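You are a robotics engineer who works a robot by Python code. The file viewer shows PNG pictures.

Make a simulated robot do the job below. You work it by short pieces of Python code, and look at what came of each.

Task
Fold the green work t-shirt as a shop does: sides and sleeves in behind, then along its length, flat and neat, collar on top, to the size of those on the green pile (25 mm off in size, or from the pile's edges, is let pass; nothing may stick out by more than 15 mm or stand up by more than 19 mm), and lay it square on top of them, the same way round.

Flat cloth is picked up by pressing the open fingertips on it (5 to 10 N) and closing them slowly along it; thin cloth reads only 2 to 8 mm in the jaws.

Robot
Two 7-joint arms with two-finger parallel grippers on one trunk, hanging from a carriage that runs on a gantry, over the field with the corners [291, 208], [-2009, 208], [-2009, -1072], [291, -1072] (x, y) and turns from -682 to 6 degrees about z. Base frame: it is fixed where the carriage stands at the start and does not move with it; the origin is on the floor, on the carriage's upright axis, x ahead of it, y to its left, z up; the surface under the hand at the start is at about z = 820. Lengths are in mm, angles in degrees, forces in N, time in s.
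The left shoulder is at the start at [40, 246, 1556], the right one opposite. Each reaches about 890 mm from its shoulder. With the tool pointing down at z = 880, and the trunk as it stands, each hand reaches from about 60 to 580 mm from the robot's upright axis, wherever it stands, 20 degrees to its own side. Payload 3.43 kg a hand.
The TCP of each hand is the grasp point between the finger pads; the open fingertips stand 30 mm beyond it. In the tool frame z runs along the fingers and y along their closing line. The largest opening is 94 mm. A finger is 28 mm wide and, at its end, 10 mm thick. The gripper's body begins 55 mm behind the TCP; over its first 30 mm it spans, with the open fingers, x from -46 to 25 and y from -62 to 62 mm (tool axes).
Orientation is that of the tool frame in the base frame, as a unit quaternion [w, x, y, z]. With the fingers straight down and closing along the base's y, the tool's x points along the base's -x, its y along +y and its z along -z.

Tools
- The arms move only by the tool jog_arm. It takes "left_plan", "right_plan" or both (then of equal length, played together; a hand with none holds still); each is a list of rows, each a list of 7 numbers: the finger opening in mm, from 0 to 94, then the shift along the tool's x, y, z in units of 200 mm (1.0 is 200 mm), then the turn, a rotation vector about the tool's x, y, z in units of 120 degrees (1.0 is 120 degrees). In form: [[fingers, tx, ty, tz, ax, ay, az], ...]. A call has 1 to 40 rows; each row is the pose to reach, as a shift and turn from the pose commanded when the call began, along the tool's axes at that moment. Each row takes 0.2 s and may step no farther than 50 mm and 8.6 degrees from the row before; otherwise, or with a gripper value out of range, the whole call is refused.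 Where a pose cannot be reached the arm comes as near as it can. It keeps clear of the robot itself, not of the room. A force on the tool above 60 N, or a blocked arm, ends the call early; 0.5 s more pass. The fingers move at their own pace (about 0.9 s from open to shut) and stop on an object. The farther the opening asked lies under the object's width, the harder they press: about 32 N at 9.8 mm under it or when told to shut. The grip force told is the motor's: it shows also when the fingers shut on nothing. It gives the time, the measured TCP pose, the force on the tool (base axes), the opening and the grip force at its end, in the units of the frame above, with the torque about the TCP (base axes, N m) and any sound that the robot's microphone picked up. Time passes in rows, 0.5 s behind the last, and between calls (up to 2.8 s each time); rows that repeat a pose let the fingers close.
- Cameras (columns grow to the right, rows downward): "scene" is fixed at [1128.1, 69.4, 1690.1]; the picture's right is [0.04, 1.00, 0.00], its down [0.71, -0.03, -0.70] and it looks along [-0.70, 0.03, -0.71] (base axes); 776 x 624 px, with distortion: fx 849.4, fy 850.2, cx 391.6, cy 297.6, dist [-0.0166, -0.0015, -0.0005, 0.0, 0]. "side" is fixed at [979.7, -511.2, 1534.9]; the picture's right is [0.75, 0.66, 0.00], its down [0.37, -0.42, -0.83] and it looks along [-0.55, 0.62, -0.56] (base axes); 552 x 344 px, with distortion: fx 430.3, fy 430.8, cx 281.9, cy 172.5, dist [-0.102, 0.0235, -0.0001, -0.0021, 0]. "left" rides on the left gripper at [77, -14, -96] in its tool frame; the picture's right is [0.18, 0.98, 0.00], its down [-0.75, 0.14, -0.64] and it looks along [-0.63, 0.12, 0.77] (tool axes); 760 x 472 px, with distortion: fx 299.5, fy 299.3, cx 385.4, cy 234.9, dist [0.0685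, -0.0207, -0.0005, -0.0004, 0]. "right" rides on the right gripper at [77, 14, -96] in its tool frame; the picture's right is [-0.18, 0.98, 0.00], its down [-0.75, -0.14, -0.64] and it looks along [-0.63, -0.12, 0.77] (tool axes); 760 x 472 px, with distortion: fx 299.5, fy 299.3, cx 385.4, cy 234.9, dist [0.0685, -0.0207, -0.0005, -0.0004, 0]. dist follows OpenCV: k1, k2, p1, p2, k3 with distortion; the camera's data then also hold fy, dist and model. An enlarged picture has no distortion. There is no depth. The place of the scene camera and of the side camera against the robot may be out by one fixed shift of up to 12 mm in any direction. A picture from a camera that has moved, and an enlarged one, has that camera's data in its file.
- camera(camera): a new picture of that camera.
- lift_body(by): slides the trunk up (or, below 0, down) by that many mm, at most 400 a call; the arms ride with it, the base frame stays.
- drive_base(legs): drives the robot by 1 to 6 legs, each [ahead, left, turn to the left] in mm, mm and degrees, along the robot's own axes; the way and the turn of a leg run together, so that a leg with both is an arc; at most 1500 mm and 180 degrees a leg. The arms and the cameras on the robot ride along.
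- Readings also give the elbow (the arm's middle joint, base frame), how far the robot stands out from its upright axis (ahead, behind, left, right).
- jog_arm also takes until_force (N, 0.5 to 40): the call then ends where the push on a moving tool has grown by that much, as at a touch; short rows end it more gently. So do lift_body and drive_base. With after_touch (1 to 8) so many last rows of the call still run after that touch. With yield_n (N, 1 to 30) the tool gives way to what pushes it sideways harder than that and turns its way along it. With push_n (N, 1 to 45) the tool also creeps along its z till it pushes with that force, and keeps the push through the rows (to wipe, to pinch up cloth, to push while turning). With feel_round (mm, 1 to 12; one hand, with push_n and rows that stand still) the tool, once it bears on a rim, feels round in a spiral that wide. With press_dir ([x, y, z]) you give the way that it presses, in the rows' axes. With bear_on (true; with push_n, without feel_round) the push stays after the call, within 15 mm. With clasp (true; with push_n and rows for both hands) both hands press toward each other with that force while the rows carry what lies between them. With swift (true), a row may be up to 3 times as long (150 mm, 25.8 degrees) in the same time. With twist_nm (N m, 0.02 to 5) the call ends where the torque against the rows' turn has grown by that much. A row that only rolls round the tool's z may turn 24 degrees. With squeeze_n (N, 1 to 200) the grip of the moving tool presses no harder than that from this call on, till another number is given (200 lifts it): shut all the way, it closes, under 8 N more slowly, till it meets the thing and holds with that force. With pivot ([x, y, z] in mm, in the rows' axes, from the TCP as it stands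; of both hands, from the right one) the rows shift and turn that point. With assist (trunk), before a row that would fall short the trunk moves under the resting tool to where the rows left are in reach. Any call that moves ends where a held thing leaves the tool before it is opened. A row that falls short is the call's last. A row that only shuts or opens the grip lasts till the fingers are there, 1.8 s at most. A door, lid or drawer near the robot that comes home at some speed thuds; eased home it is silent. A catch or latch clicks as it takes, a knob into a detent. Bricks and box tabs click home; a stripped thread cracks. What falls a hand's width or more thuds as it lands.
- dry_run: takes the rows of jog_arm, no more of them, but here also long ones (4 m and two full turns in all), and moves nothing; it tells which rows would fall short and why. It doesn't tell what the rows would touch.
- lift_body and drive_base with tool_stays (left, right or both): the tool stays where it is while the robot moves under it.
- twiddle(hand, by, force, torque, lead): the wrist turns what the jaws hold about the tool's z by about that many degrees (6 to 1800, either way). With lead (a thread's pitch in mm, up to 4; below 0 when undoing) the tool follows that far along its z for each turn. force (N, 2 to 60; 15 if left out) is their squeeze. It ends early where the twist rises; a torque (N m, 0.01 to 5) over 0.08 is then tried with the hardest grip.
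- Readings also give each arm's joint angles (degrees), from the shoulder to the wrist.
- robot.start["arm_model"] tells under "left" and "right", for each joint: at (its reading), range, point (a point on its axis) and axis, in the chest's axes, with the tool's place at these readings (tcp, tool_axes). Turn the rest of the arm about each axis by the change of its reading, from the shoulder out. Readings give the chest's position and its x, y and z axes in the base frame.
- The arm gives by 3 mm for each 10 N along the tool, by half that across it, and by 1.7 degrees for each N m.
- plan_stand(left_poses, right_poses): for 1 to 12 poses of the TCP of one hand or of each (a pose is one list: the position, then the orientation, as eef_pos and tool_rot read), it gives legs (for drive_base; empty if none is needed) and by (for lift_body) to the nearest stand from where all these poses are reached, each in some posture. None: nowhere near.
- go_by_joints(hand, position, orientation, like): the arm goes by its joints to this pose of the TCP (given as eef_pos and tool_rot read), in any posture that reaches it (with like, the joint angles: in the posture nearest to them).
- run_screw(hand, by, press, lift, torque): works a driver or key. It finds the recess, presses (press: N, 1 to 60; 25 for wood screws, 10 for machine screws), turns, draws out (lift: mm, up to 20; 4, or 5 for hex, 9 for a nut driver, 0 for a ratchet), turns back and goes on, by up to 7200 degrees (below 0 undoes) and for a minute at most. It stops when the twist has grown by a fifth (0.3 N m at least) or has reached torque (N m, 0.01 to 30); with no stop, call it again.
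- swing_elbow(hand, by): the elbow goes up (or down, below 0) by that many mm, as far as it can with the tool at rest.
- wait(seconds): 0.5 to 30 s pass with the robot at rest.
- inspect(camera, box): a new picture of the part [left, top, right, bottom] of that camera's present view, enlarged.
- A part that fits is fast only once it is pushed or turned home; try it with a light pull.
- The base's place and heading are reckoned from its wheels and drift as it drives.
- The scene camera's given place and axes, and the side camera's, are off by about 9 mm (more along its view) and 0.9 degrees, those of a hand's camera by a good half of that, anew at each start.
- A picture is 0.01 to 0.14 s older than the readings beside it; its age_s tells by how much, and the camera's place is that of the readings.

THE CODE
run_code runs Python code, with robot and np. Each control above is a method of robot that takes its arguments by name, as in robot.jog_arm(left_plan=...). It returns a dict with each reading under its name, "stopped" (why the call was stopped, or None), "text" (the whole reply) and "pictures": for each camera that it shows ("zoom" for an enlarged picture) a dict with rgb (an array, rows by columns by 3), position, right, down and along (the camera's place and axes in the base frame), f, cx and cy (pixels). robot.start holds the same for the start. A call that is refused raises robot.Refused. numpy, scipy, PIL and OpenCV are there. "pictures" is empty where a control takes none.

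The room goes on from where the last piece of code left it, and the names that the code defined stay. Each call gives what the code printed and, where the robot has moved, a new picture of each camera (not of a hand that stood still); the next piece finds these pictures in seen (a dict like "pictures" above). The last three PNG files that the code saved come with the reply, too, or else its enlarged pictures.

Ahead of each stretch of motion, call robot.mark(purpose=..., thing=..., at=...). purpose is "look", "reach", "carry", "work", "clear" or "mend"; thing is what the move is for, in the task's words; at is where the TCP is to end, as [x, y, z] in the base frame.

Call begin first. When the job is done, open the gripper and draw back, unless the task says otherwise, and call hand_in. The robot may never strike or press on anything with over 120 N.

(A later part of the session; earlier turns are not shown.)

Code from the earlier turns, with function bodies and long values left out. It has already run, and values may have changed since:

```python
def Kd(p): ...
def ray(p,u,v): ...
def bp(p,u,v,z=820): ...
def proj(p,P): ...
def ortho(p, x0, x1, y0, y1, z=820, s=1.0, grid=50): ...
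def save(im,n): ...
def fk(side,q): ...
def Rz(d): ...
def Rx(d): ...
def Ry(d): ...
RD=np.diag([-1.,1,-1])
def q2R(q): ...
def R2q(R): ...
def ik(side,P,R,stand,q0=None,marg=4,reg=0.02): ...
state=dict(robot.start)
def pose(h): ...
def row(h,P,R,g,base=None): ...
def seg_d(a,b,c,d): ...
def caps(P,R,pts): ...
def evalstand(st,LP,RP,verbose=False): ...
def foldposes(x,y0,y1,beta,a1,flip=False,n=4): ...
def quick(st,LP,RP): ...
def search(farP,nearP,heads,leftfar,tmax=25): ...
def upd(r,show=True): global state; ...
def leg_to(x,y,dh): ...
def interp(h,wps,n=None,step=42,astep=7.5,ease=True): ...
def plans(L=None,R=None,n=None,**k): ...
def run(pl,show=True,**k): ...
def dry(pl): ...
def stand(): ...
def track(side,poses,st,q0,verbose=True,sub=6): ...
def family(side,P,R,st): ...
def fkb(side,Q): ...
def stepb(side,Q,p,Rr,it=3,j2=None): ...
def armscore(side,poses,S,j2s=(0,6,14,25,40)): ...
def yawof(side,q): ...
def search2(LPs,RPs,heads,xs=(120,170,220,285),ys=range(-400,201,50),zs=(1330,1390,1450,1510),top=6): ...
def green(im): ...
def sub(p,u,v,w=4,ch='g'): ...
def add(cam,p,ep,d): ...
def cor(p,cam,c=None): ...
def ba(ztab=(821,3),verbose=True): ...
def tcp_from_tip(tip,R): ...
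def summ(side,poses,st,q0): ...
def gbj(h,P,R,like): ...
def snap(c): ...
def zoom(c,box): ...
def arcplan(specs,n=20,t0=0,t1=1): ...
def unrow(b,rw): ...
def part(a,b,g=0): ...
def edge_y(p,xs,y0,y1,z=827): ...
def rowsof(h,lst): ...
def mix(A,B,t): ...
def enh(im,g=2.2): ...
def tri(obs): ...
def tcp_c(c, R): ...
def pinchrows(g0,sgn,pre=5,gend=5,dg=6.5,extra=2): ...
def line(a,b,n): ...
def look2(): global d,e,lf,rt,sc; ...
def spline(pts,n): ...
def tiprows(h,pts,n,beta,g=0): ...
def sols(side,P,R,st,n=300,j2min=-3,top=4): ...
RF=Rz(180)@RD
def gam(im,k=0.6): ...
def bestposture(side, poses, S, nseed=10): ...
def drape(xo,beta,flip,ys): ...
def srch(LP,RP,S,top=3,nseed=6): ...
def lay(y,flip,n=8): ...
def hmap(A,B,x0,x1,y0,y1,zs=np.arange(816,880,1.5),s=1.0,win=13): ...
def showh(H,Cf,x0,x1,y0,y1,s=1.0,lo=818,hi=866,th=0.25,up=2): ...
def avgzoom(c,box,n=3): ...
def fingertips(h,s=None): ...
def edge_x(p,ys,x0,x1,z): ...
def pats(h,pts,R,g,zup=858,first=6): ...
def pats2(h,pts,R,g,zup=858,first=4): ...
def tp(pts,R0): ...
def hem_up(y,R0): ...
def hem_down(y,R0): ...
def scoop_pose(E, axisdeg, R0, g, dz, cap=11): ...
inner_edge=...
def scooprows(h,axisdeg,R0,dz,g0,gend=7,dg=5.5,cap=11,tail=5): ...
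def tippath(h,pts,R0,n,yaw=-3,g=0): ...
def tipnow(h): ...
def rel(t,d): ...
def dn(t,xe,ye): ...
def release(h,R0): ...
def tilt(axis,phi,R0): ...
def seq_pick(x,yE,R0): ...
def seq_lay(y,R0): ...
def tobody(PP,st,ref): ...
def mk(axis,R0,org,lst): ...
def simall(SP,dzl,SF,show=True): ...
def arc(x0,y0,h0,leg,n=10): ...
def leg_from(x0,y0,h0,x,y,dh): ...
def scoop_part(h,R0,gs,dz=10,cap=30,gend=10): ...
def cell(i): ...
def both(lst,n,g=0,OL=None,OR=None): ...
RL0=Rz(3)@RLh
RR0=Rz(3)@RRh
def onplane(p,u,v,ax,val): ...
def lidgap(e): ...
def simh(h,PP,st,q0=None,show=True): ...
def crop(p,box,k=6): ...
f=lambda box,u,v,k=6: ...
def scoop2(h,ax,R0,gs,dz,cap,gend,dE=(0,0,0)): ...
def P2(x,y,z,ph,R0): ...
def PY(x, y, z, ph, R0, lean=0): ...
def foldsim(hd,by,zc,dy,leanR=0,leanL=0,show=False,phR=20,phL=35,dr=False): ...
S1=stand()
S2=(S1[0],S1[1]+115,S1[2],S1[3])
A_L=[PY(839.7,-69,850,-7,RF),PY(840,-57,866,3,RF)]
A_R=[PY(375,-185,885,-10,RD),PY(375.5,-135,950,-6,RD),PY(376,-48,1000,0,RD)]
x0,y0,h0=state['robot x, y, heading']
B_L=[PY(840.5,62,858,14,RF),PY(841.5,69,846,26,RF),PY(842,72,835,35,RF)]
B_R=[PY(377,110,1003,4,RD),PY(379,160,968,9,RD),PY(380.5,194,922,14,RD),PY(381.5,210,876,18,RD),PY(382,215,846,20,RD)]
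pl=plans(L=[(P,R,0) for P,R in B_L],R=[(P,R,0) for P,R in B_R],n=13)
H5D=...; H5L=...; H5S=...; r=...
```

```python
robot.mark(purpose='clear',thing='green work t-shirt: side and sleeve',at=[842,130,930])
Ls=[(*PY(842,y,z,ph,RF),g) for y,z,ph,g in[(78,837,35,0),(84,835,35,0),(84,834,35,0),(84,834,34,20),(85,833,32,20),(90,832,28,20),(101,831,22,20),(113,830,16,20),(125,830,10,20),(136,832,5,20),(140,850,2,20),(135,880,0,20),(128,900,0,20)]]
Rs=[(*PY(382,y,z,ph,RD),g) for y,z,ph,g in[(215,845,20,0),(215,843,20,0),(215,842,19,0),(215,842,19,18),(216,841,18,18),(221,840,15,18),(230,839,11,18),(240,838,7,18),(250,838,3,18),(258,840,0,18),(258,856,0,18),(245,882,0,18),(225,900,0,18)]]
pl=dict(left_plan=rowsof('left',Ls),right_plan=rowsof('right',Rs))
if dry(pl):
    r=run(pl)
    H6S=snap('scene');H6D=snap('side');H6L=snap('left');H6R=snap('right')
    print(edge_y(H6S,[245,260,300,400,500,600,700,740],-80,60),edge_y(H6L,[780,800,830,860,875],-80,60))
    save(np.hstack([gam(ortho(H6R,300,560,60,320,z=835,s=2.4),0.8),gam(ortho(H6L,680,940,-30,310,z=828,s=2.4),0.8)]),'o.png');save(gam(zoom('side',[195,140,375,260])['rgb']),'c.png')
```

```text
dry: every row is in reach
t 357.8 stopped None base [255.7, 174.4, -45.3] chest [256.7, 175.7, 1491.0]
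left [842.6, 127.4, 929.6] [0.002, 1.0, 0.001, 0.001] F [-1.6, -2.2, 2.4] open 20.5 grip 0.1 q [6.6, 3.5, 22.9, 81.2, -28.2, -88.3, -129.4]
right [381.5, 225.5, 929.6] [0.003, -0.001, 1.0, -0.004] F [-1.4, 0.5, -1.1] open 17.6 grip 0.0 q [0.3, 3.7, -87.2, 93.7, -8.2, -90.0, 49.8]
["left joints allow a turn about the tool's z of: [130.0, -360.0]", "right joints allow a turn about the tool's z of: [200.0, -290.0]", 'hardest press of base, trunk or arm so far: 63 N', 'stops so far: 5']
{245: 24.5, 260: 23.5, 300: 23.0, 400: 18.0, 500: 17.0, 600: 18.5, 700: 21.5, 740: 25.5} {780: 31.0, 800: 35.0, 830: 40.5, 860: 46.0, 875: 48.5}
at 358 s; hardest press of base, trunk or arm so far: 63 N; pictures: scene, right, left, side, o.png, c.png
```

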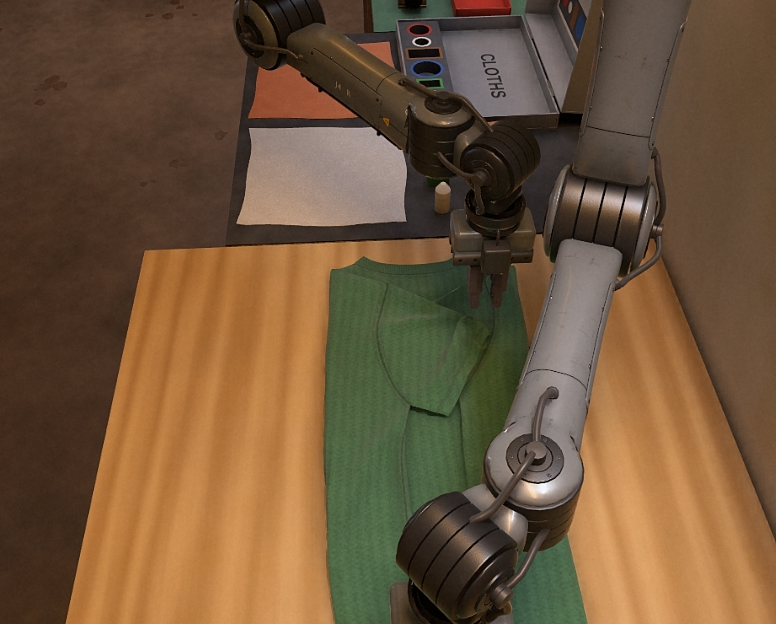

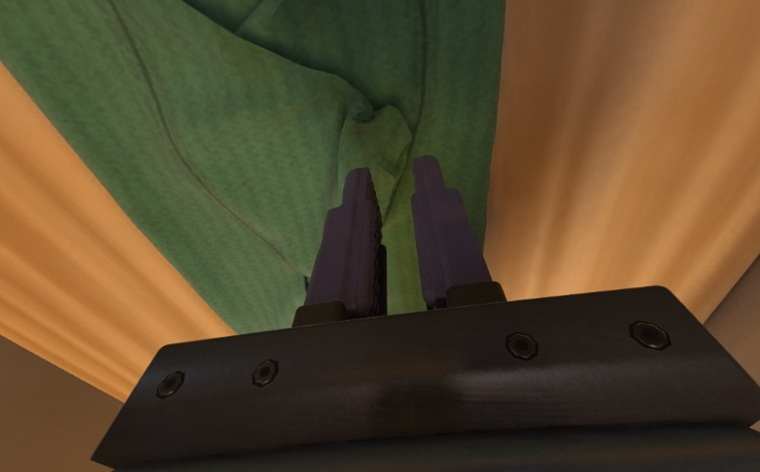

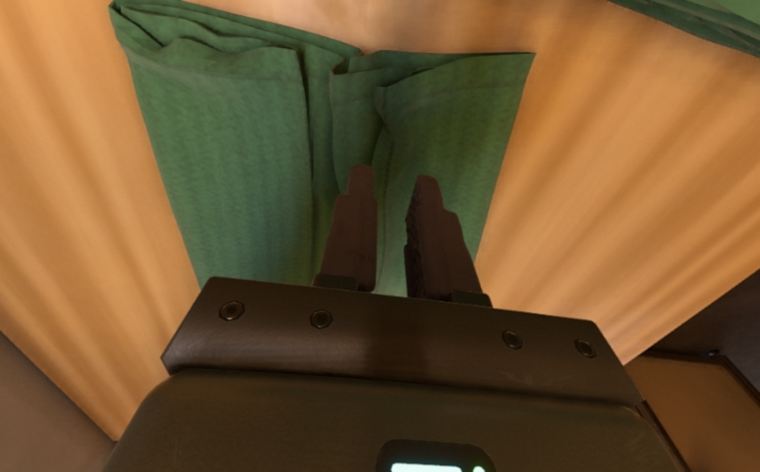

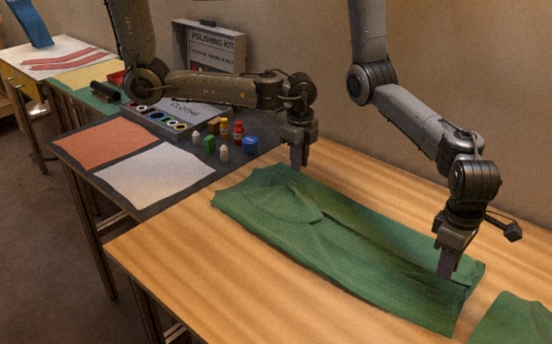

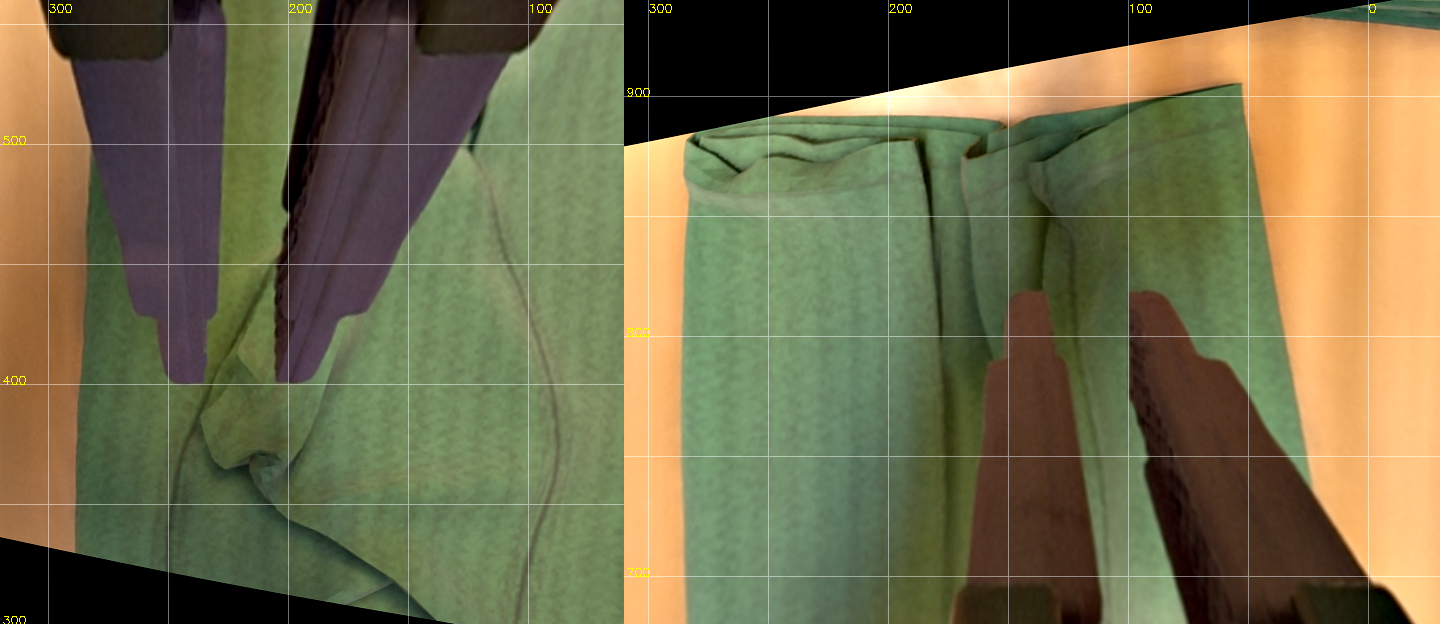

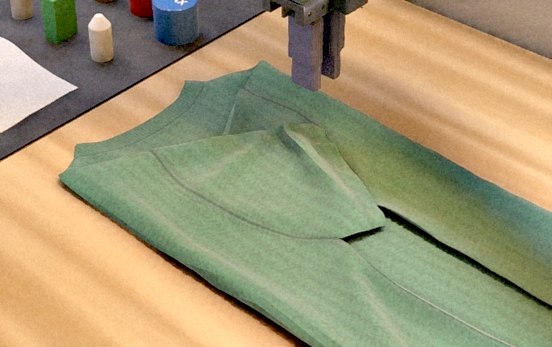

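```python
Zs=avgzoom('scene',[340,250,560,440]);Zr=avgzoom('right',[200,0,520,200])
save(gam(Zs['rgb']),'a.png');save(gam(Zr['rgb']),'b.png')
Zd=avgzoom('side',[205,150,365,260])
H,Cf=hmap(Zs,Zd,240,520,20,290,s=1.5,win=9);save(showh(H,Cf,240,520,20,290,s=1.5,up=2),'h.png')
```

```text
at 358 s; hardest press of base, trunk or arm so far: 63 N; pictures: a.png, b.png, h.png
```

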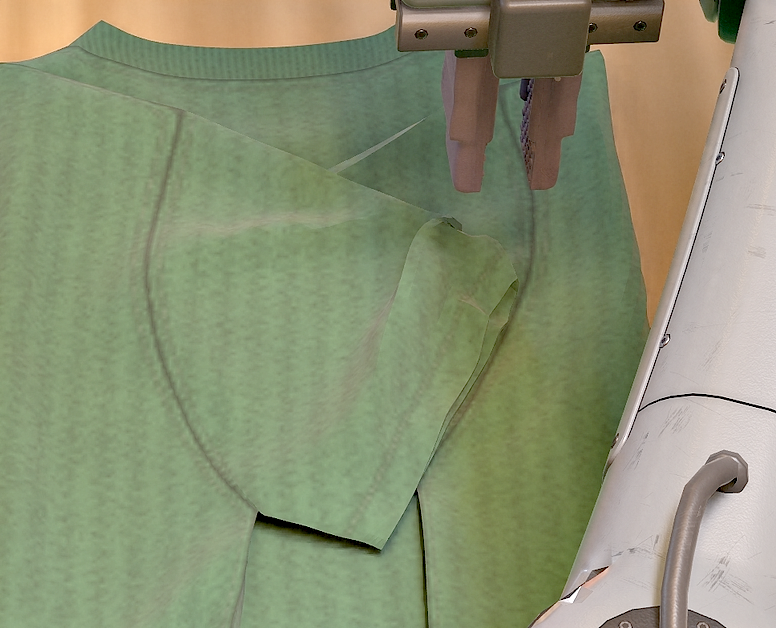

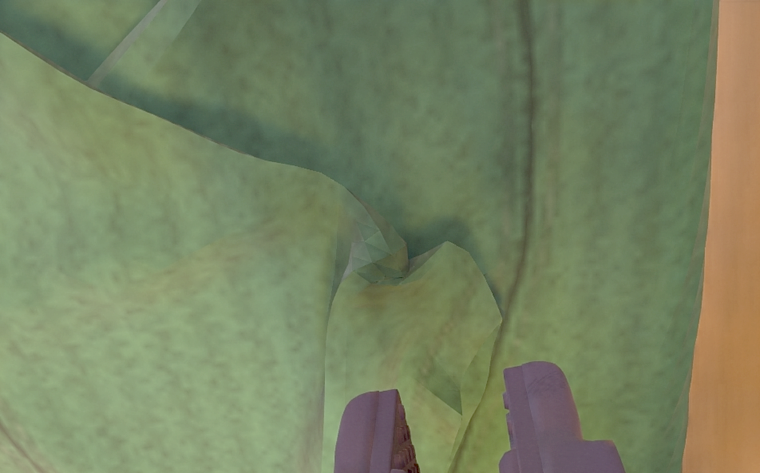

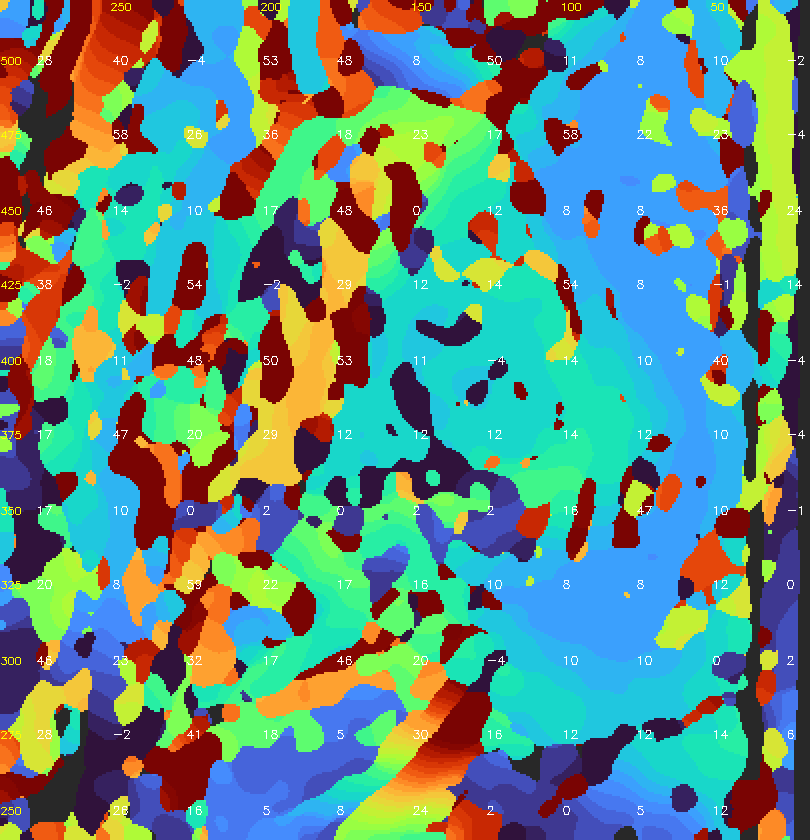

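```python
robot.mark(purpose='work',thing='green work t-shirt: press the sleeve flat',at=[468,160,930])
Rp=pats2('right',[(376,203,833,0,2),(408,190,833,0,2),(440,176,833,0,1),(468,160,833,0,0)],RD,18,zup=862,first=3)
Rp+=[row('right',tcp_c([470,150,900],RD),RD,30)]
pl=dict(right_plan=Rp)
if dry(pl):
    r=run(pl)
    Zs=avgzoom('scene',[340,250,560,440]);Zd=avgzoom('side',[205,150,365,260]);save(gam(Zd['rgb']),'a.png')
    H,Cf=hmap(Zs,Zd,240,520,20,290,s=1.5,win=9);save(showh(H,Cf,240,520,20,290,s=1.5,up=2),'h.png')
```

```text
dry: every row is in reach
t 363.0 stopped None base [255.7, 174.4, -45.3] chest [256.6, 175.8, 1491.0]
left [842.4, 127.1, 929.6] [0.002, 1.0, 0.001, 0.001] F [-2.6, -1.8, 2.2] open 20.5 grip 0.0 q [6.6, 3.5, 22.8, 81.2, -28.2, -88.3, -129.4]
right [469.6, 149.6, 929.5] [-0.001, -0.002, 1.0, 0.002] F [-2.0, 1.1, 0.0] open 29.5 grip 0.0 q [0.6, -1.6, -68.4, 87.9, -14.4, -89.6, 37.2]
["right joints allow a turn about the tool's z of: [160.0, -130.0]", 'hardest press of base, trunk or arm so far: 63 N', 'stops so far: 5']
at 363 s; hardest press of base, trunk or arm so far: 63 N; pictures: scene, right, side, a.png, h.png
```

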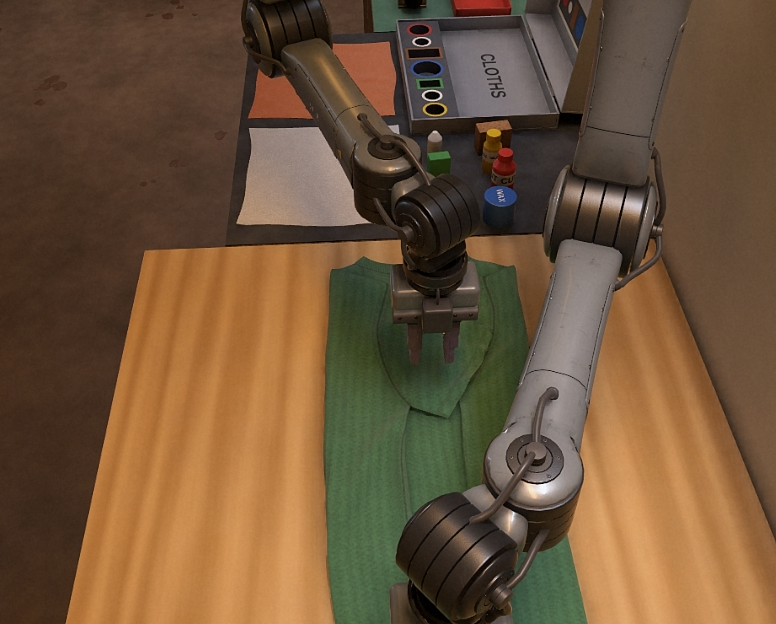

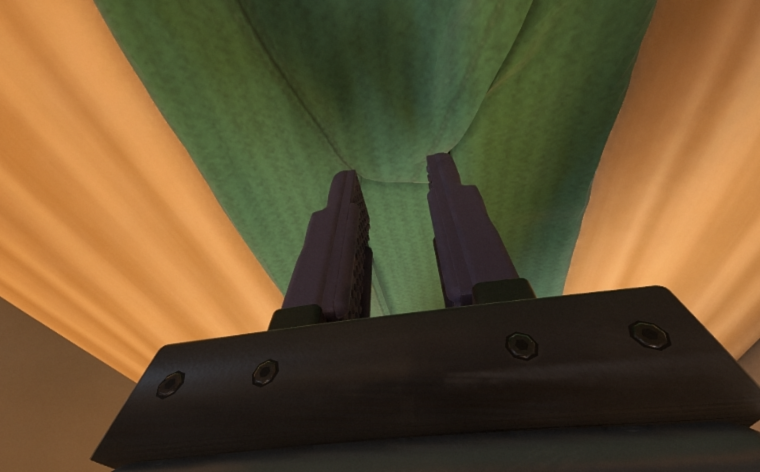

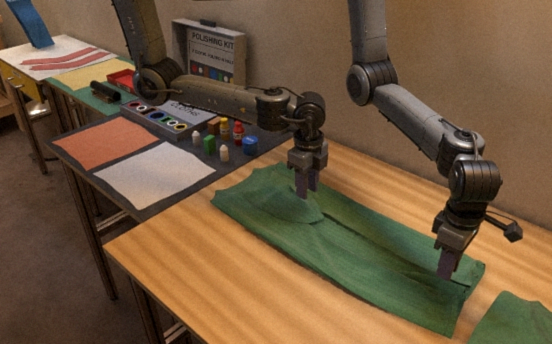

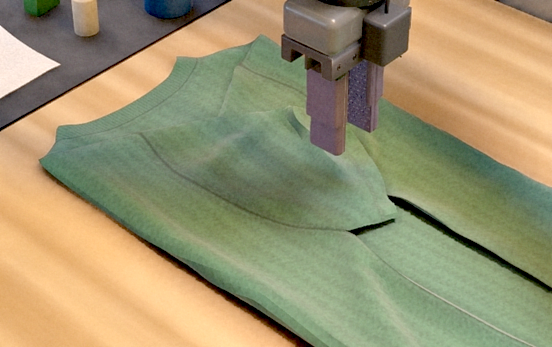

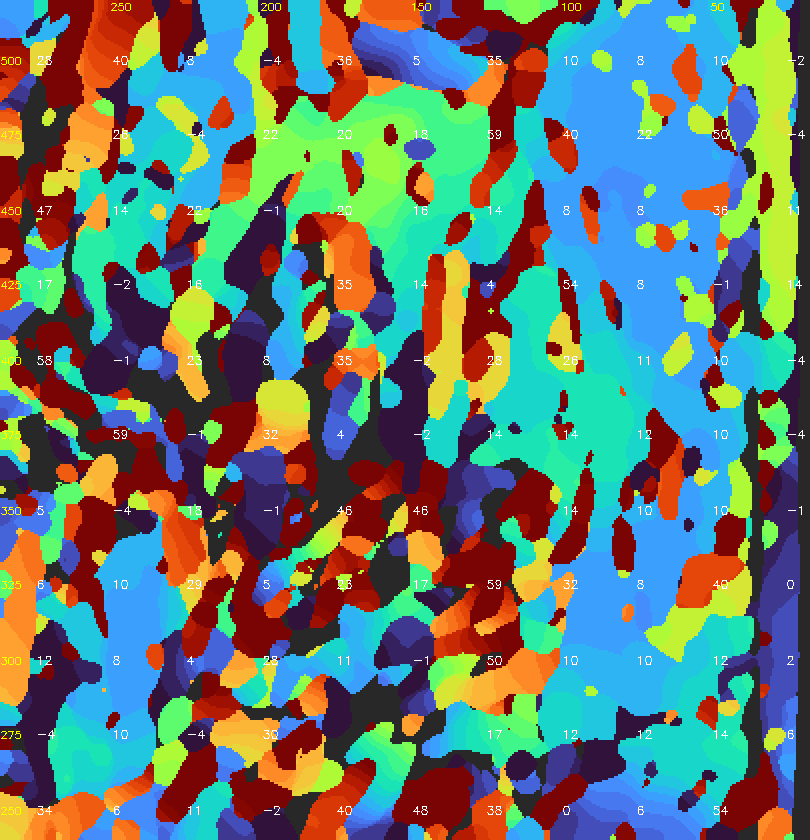

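```python
SH=(286,150,0,1491);s0=stand()
WL=tobody([P2(868,252,1015,2,RL0)],SH,s0);WR=tobody([P2(885,76,1015,2,RR0)],SH,s0);print(WL[0][0],WR[0][0])
pl=plans(L=[(*WL[0],44)],R=[(*WR[0],40)]);print(len(pl['left_plan']));dry(pl)
QL=simh('left',WL,s0);QR=simh('right',WR,s0)
S3=(286,150,0,1360)
simh('left',[P2(868,252,884,2,RL0),P2(872,252,823,6,RL0),P2(856,252,824,11,RL0)],S3,QL[-1]);simh('right',[P2(885,76,884,2,RR0),P2(892,76,823,6,RR0),P2(876,76,824,11,RR0),P2(860,33,860,5,RR0)],S3,QR[-1])
```

```text
[ 739.2 -166.9 1045. ] [ 626.1 -302.8 1045. ]
16
dry: every row is in reach
left [ 31.  -8. -13.  65.   4. -99. -78.] err 0 elbow [ 561.  141. 1220.] lid 732
right [ 40.  -9.  -6.  50. -40. -94. -39.] err 0 elbow [ 319. -155. 1256.] lid 731
left [ 31.  -8. -13.  65.   4. -99. -78.] err 0 elbow [ 525.  342. 1089.] lid 635
left [ 36.  -9. -10.  47.   3. -90. -79.] err 0 elbow [ 549.  335. 1110.] lid 659
left [ 37. -10.  -9.  45.   3. -94. -79.] err 0 elbow [ 552.  333. 1114.] lid 663
right [ 40.  -9.  -6.  50. -40. -94. -39.] err 0 elbow [ 565.  -38. 1125.] lid 812
right [ 50.  -9. -12.  23. -27. -79. -49.] err 0 elbow [ 603.  -35. 1171.] lid 844
right [ 53. -10.  -9.  18. -25. -81. -52.] err 0 elbow [ 609.  -31. 1183.] lid 848
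right [ 35.  -7.  -1.  55. -43. -97. -42.] err 0 elbow [ 545.  -53. 1103.] lid 804
at 363 s; hardest press of base, trunk or arm so far: 63 N; pictures: scene, side
```

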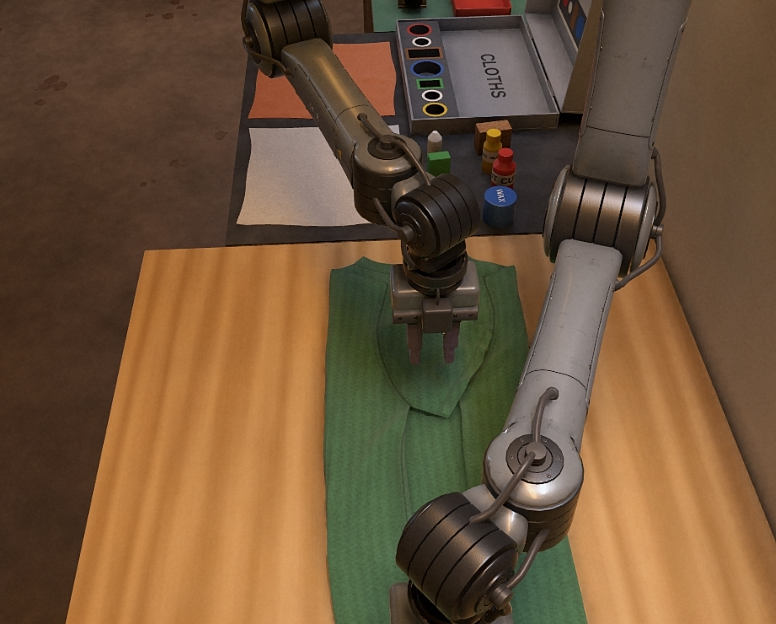

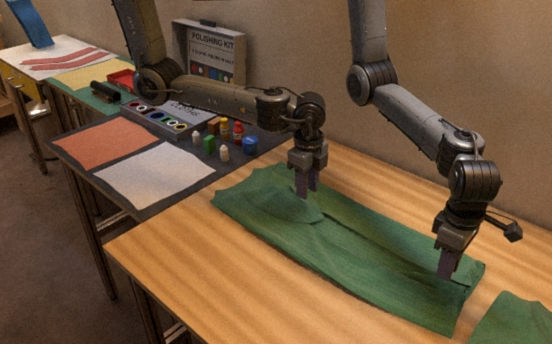

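```python
SH=(287,135,3,1491);s0=stand()
WL=tobody([P2(868,252,1025,2,RL0)],SH,s0);WR=tobody([P2(885,76,1025,2,RR0)],SH,s0)
pl=plans(L=[(*WL[0],46)],R=[(*WR[0],38)])
assert dry(pl)
robot.mark(purpose='reach',thing='green work t-shirt hem',at=[869,252,905])
r=run(pl,False);assert not r['stopped']
x0,y0,h0=state['robot x, y, heading']
r=robot.drive_base(legs=[leg_to(286,134,3-h0)]);upd(r,False);print(stand(),r['stopped']);assert not r['stopped']
r=robot.lift_body(by=-148);upd(r);print(tipnow('left'),tipnow('right'))
H7L=snap('left');H7R=snap('right');H7S=snap('scene')
save(np.hstack([gam(ortho(H7L,800,960,150,310,z=827,s=3.6,grid=10),0.8),gam(ortho(H7R,800,960,10,170,z=825,s=3.6,grid=10),0.8)]),'o.png')
```

```text
dry: every row is in reach
["left joints allow a turn about the tool's z of: [170.0, -210.0]", "right joints allow a turn about the tool's z of: [270.0, -180.0]", 'hardest press of base, trunk or arm so far: 63 N', 'stops so far: 5']
(287.2, 134.8, 2.8, 1489.9) None
t 372.6 stopped None base [288.7, 136.0, 2.9] chest [287.5, 134.8, 1341.6]
left [869.3, 251.2, 907.0] [-0.014, 0.708, 0.706, -0.011] F [0.2, -1.9, 1.0] open 46.4 grip 0.1 q [32.7, -9.3, -11.0, 64.1, -8.3, -100.0, -70.5]
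right [886.0, 74.2, 907.1] [-0.012, -0.705, 0.709, 0.015] F [-0.3, -0.4, -0.3] open 38.5 grip 0.1 q [35.4, -9.7, -5.3, 59.8, -26.1, -99.1, -50.8]
[868.2 251.3 877. ] [884.9  74.3 877.1]
at 373 s; hardest press of base, trunk or arm so far: 63 N; pictures: scene, right, left, side, o.png
```

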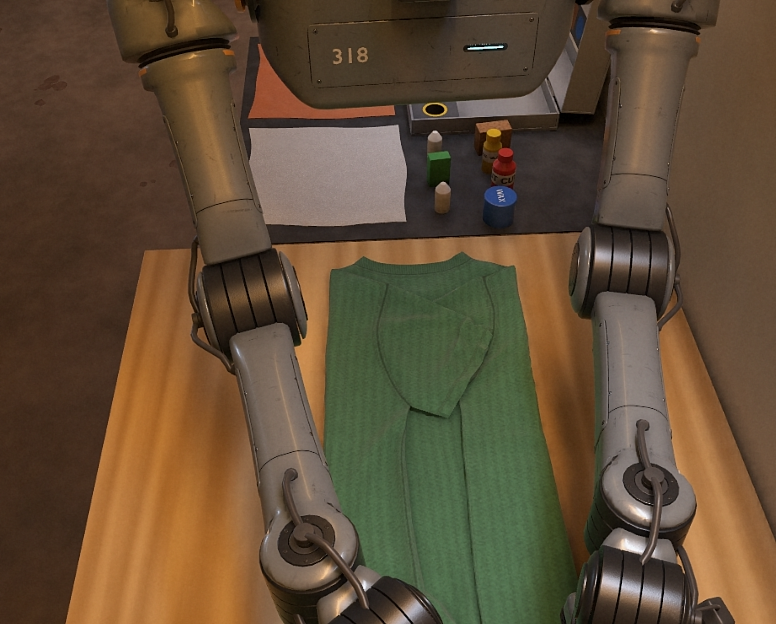

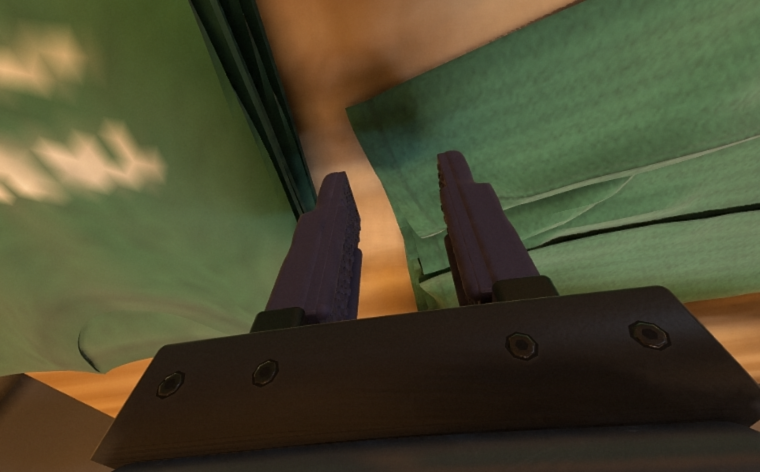

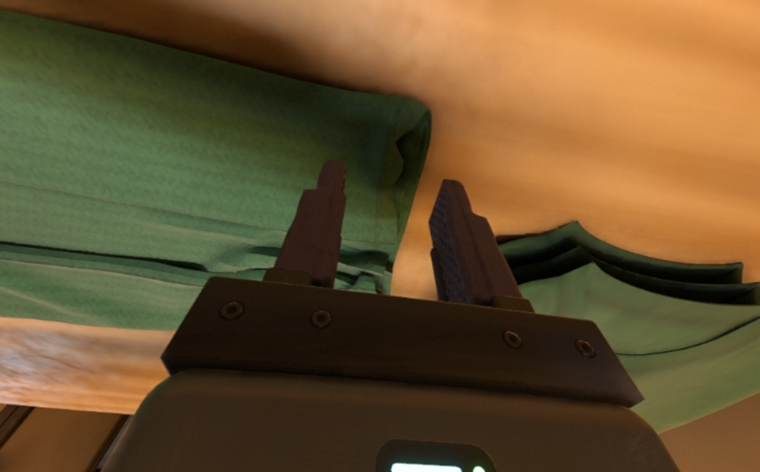

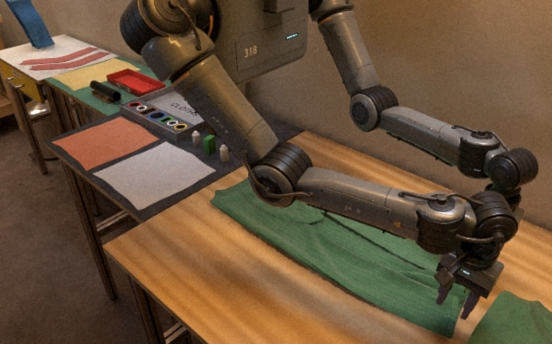

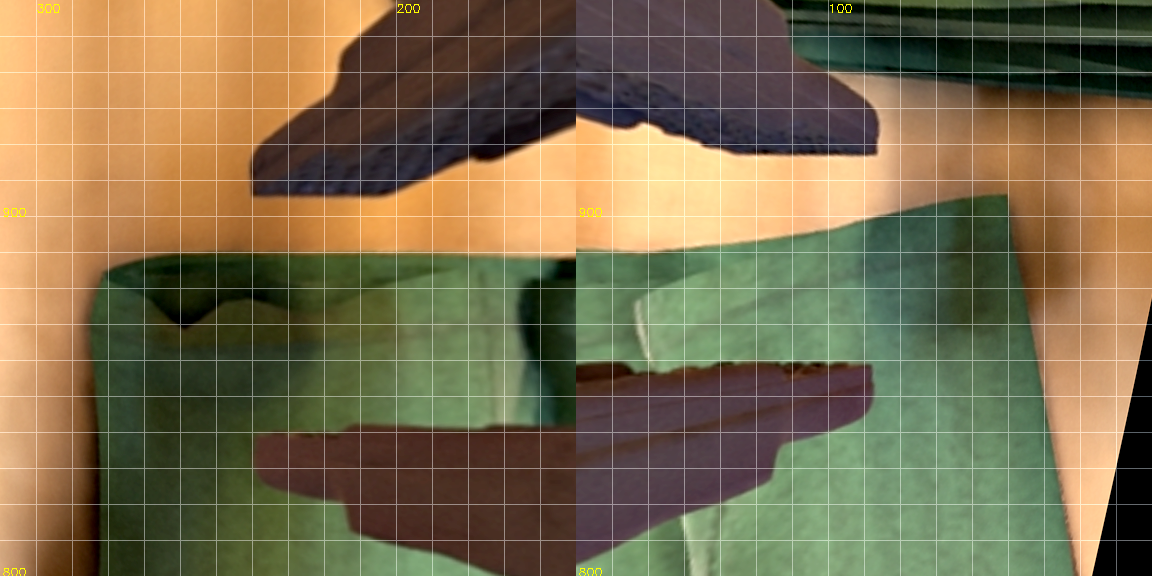

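```python
robot.mark(purpose='work',thing='green work t-shirt: scoop up the hem',at=[866,250,853])
RR10=Rz(9)@RR0
EL=np.array([857,251,827.]);ER=np.array([871,82,827.])
aL=scoop_pose(EL,0,RL0,42,4.2);aR=scoop_pose(ER,9,RR10,38,4.2)
pl=plans(L=[(aL[0]+[0,0,22],aL[1],42),(*aL,42)],R=[(aR[0]+[0,0,22],aR[1],38),(*aR,38)],n=5)
assert dry(pl);r=run(pl,False);assert not r['stopped']
r=run(dict(left_plan=[[42,0,0,0,0,0,0]]*4,right_plan=[[38,0,0,0,0,0,0]]*4),False,push_n=6)
print(inner_edge('left',0),inner_edge('right',9))
save(np.hstack([gam(zoom('left',[290,110,500,240])['rgb'],0.7),gam(zoom('right',[290,110,500,240])['rgb'],0.7)]),'a.png')
```

```text
dry: every row is in reach
["left joints allow a turn about the tool's z of: [150.0, -300.0]", "right joints allow a turn about the tool's z of: [300.0, -140.0]", 'hardest press of base, trunk or arm so far: 63 N', 'stops so far: 5']
["left joints allow a turn about the tool's z of: [150.0, -300.0]", "right joints allow a turn about the tool's z of: [300.0, -140.0]", 'hardest press of base, trunk or arm so far: 63 N', 'stops so far: 5']
(array([855.5, 250.2, 825.4]), array([898.3, 250.2, 821.1])) (array([870.4,  82. , 824.3]), array([908.1,  87.9, 820.2]))
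at 375 s; hardest press of base, trunk or arm so far: 63 N; pictures: scene, right, left, side, a.png
```

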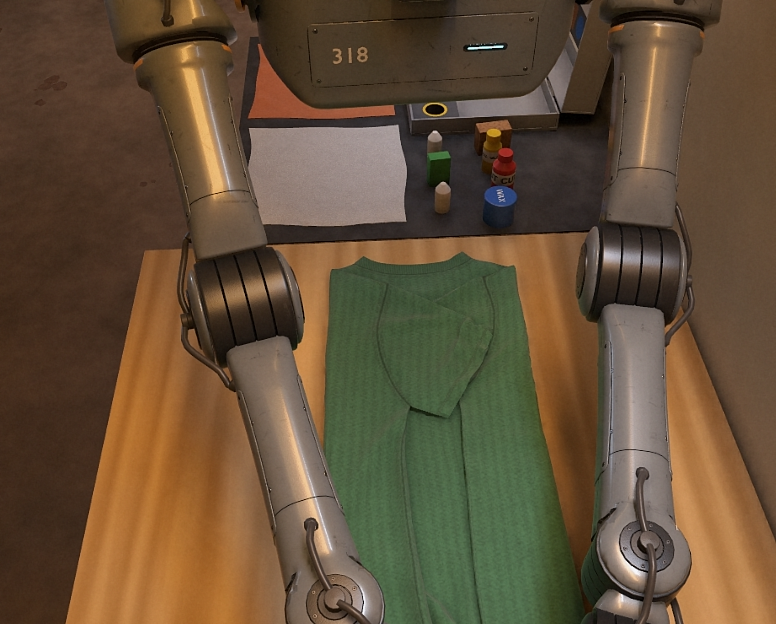

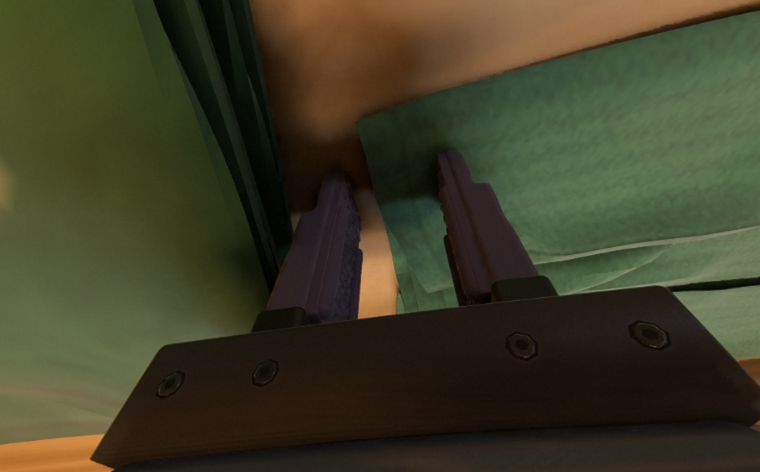

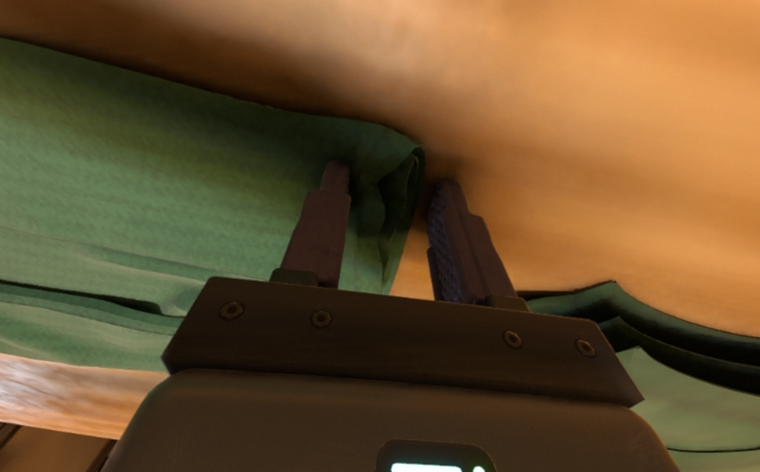

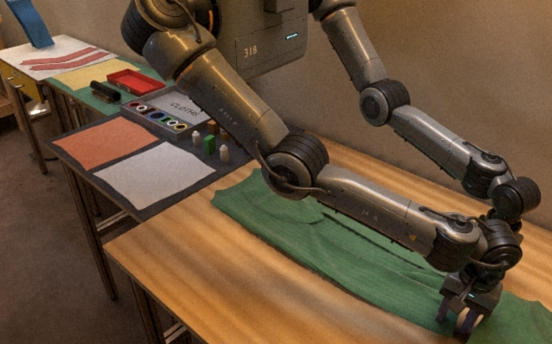

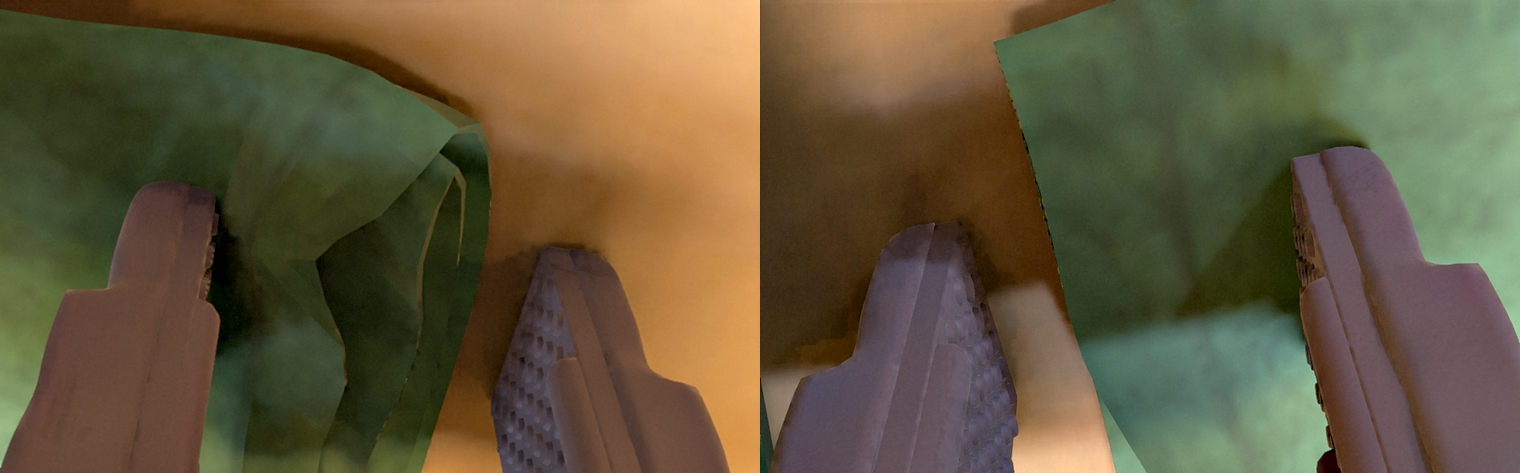

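```python
r=run(dict(left_plan=scoop2('left',0,RL0,[37,31,25,19,13,7,0,0,0],4.2,11,7),right_plan=scoop2('right',9,RR10,[33,28,23,18,13,7,0,0,0],4.2,11,7)),push_n=6)
assert not r['stopped'];tl,tr=tipnow('left'),tipnow('right');print(tl,tr)
robot.mark(purpose='work',thing='green work t-shirt: fold along its length',at=[262,264,878])
pl=plans(L=[(*P2(tl[0]-2,tl[1]+1,845,8,RL0),0),(*P2(tl[0]-14,tl[1]+3,872,3,RL0),0)],R=[(*P2(tr[0]-6,tr[1]-14,845,8,Rz(6)@RR0),0),(*P2(tl[0]-13,tr[1]-36,872,3,RR0),0)],n=7)
assert dry(pl);r=run(pl);print(tipnow('left'),tipnow('right'))
H8S=snap('scene');print(edge_y(H8S,[245,300,400,500,600,700,740],-80,60),edge_y(H8S,[245,300,400,500,600,700,740],340,240))
save(gam(zoom('side',[350,200,530,344])['rgb']),'a.png')
```

```text
t 378.0 stopped None base [288.7, 136.0, 2.9] chest [287.9, 134.9, 1341.5]
left [865.5, 251.0, 853.0] [-0.067, 0.704, 0.704, -0.069] F [1.5, -2.1, 7.2] open 6.5 grip 26.6 q [39.6, -10.6, -8.1, 43.7, -8.3, -95.2, -71.4]
right [880.6, 84.2, 852.5] [0.072, 0.756, -0.647, -0.061] F [0.1, 0.0, 5.0] open 4.1 grip 32.0 q [44.7, -9.8, -7.4, 35.0, -25.6, -91.5, -58.0]
["left joints allow a turn about the tool's z of: [140.0, -300.0]", "right joints allow a turn about the tool's z of: [290.0, -130.0]", 'hardest press of base, trunk or arm so far: 63 N', 'stops so far: 5']
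[859.8 250.9 823.6] [875.   83.3 823. ]
dry: every row is in reach
t 379.9 stopped None base [288.7, 136.0, 2.9] chest [287.4, 134.9, 1341.6]
left [846.5, 253.9, 901.1] [-0.02, 0.707, 0.706, -0.021] F [1.2, -3.0, 2.6] open 6.3 grip 26.3 q [28.8, -9.2, -10.2, 69.1, -10.3, -102.5, -69.4]
right [846.7, 45.8, 900.5] [0.019, 0.707, -0.706, -0.023] F [0.2, -1.6, -0.2] open 4.1 grip 31.3 q [27.2, -9.9, -0.8, 71.6, -31.8, -104.7, -50.6]
["left joints allow a turn about the tool's z of: [160.0, -50.0]", "right joints allow a turn about the tool's z of: [30.0, -160.0]", 'hardest press of base, trunk or arm so far: 63 N', 'stops so far: 5']
[844.8 253.9 871.2] [844.9  46.  870.6]
{245: 24.5, 300: 23.0, 400: 19.0, 500: 17.5, 600: 17.0, 700: None, 740: None} {245: 291.5, 300: 288.5, 400: 286.5, 500: 282.5, 600: 339.5, 700: 298.5, 740: 288.5}
at 380 s; hardest press of base, trunk or arm so far: 63 N; pictures: scene, right, left, side, a.png
```

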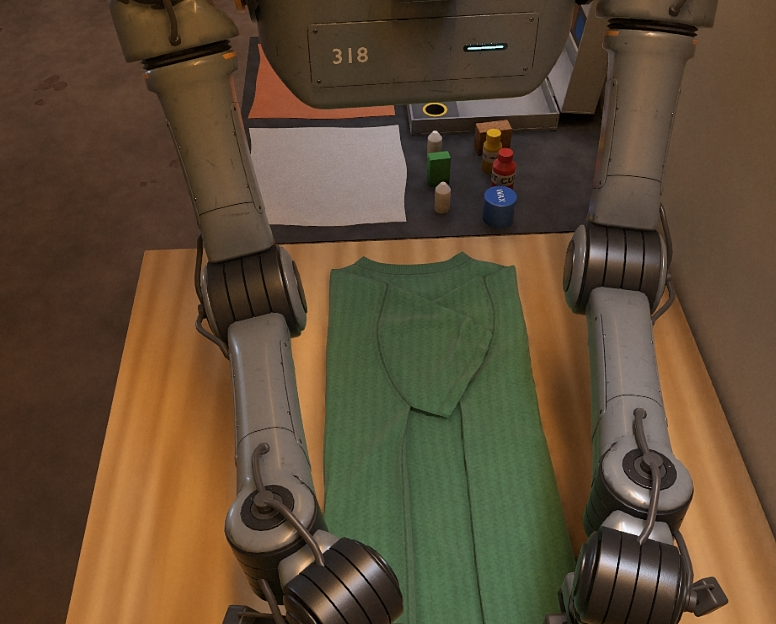

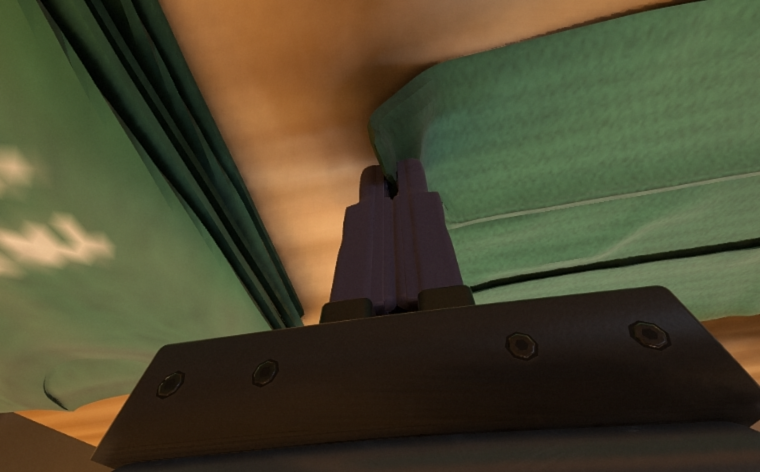

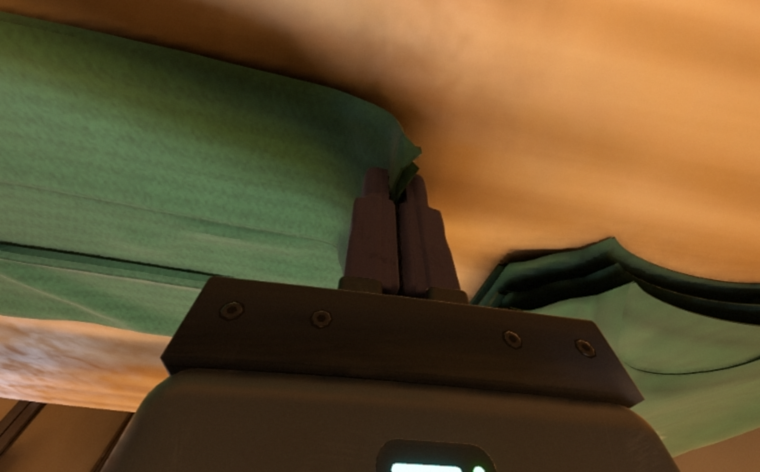

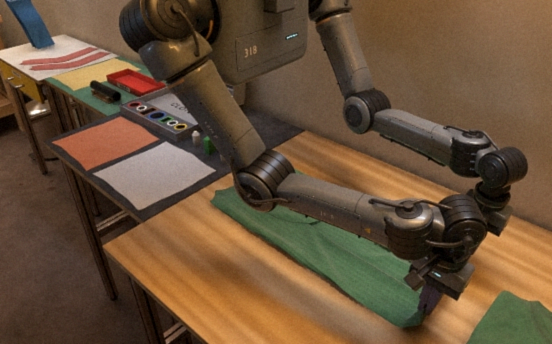

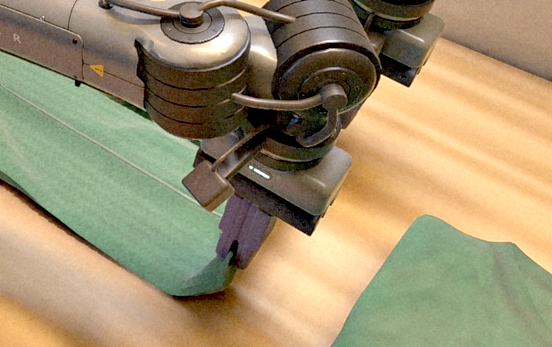

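```python
s0=stand();yl,yr=255,47
Sa=s0;Sb=(-72,s0[1],s0[2],s0[3]+165);Sc=(-150,s0[1],s0[2],s0[3]+165)
for h,y,R0 in(('left',yl,RL0),('right',yr,RR0)):
    A=[P2(795,y,895,-6,R0),P2(738,y+1,897,-16,R0)]
    Q=simh(h,A,Sa)
    B=[P2(378,y+2,1062,-16,R0),P2(330,y+4,985,-20,R0),P2(290,y+6,910,-26,R0),P2(268,y+7,850,-33,R0),P2(215,y+7,842,-10,R0),P2(215,y+7,915,0,R0)]
    simh(h,B,Sc,Q[-1])
    dry({h+'_plan':[row(h,P,R,0) for P,R in A+tobody(B,Sc,s0)]})
```

```text
left [  15.   -6.  -15.   93.  -11. -104.  -66.] err 0 elbow [ 434.  348. 1025.] lid 544
left [  3.   3. -22. 111. -11. -97. -59.] err 0 elbow [ 359.  392. 1004.] lid 465
left [ 14.  -1. -19.  96. -12. -94. -62.] err 0 elbow [ -13.  373. 1185.] lid 132
left [  5.   9. -28.  98.  -8. -80. -56.] err 0 elbow [ -68.  423. 1173.] lid 80
left [  2.  19. -43.  94.   5. -63. -51.] err 0 elbow [ -91.  473. 1180.] lid 78
left [  2.  20. -54.  85.  19. -47. -52.] err 0 elbow [ -98.  479. 1181.] lid 78
left [ -4.  12. -33.  87.  -7. -68. -51.] err 0 elbow [-120.  436. 1171.] lid 68
left [ -5.   2. -19.  95. -16. -90. -58.] err 0 elbow [-123.  383. 1166.] lid 73
dry: every row is in reach
right [  14.  -10.   -5.   95.  -35. -106.  -47.] err 0 elbow [ 445.  -45. 1024.] lid 720
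right [  1.  -1. -14. 112. -37. -99. -37.] err 0 elbow [ 375.  -93. 1004.] lid 702
right [ 13.  -2. -12.  97. -36. -96. -39.] err 0 elbow [   6.  -85. 1183.] lid 523
right [  8.  14. -30.  99. -29. -81. -27.] err 0 elbow [ -23. -169. 1180.] lid 600
right [ 13.  27. -58.  95.  -5. -66. -21.] err 0 elbow [  -4. -235. 1205.] lid 670
right [ 18.  27. -79.  85.  19. -56. -23.] err 0 elbow [  10. -229. 1207.] lid 668
right [  4.  19. -45.  86. -22. -67. -19.] err 0 elbow [ -49. -195. 1181.] lid 622
right [ -4.   1. -16.  94. -43. -90. -28.] err 0 elbow [ -90. -107. 1166.] lid 531
dry: every row is in reach
at 380 s; hardest press of base, trunk or arm so far: 63 N; pictures: scene, side
```

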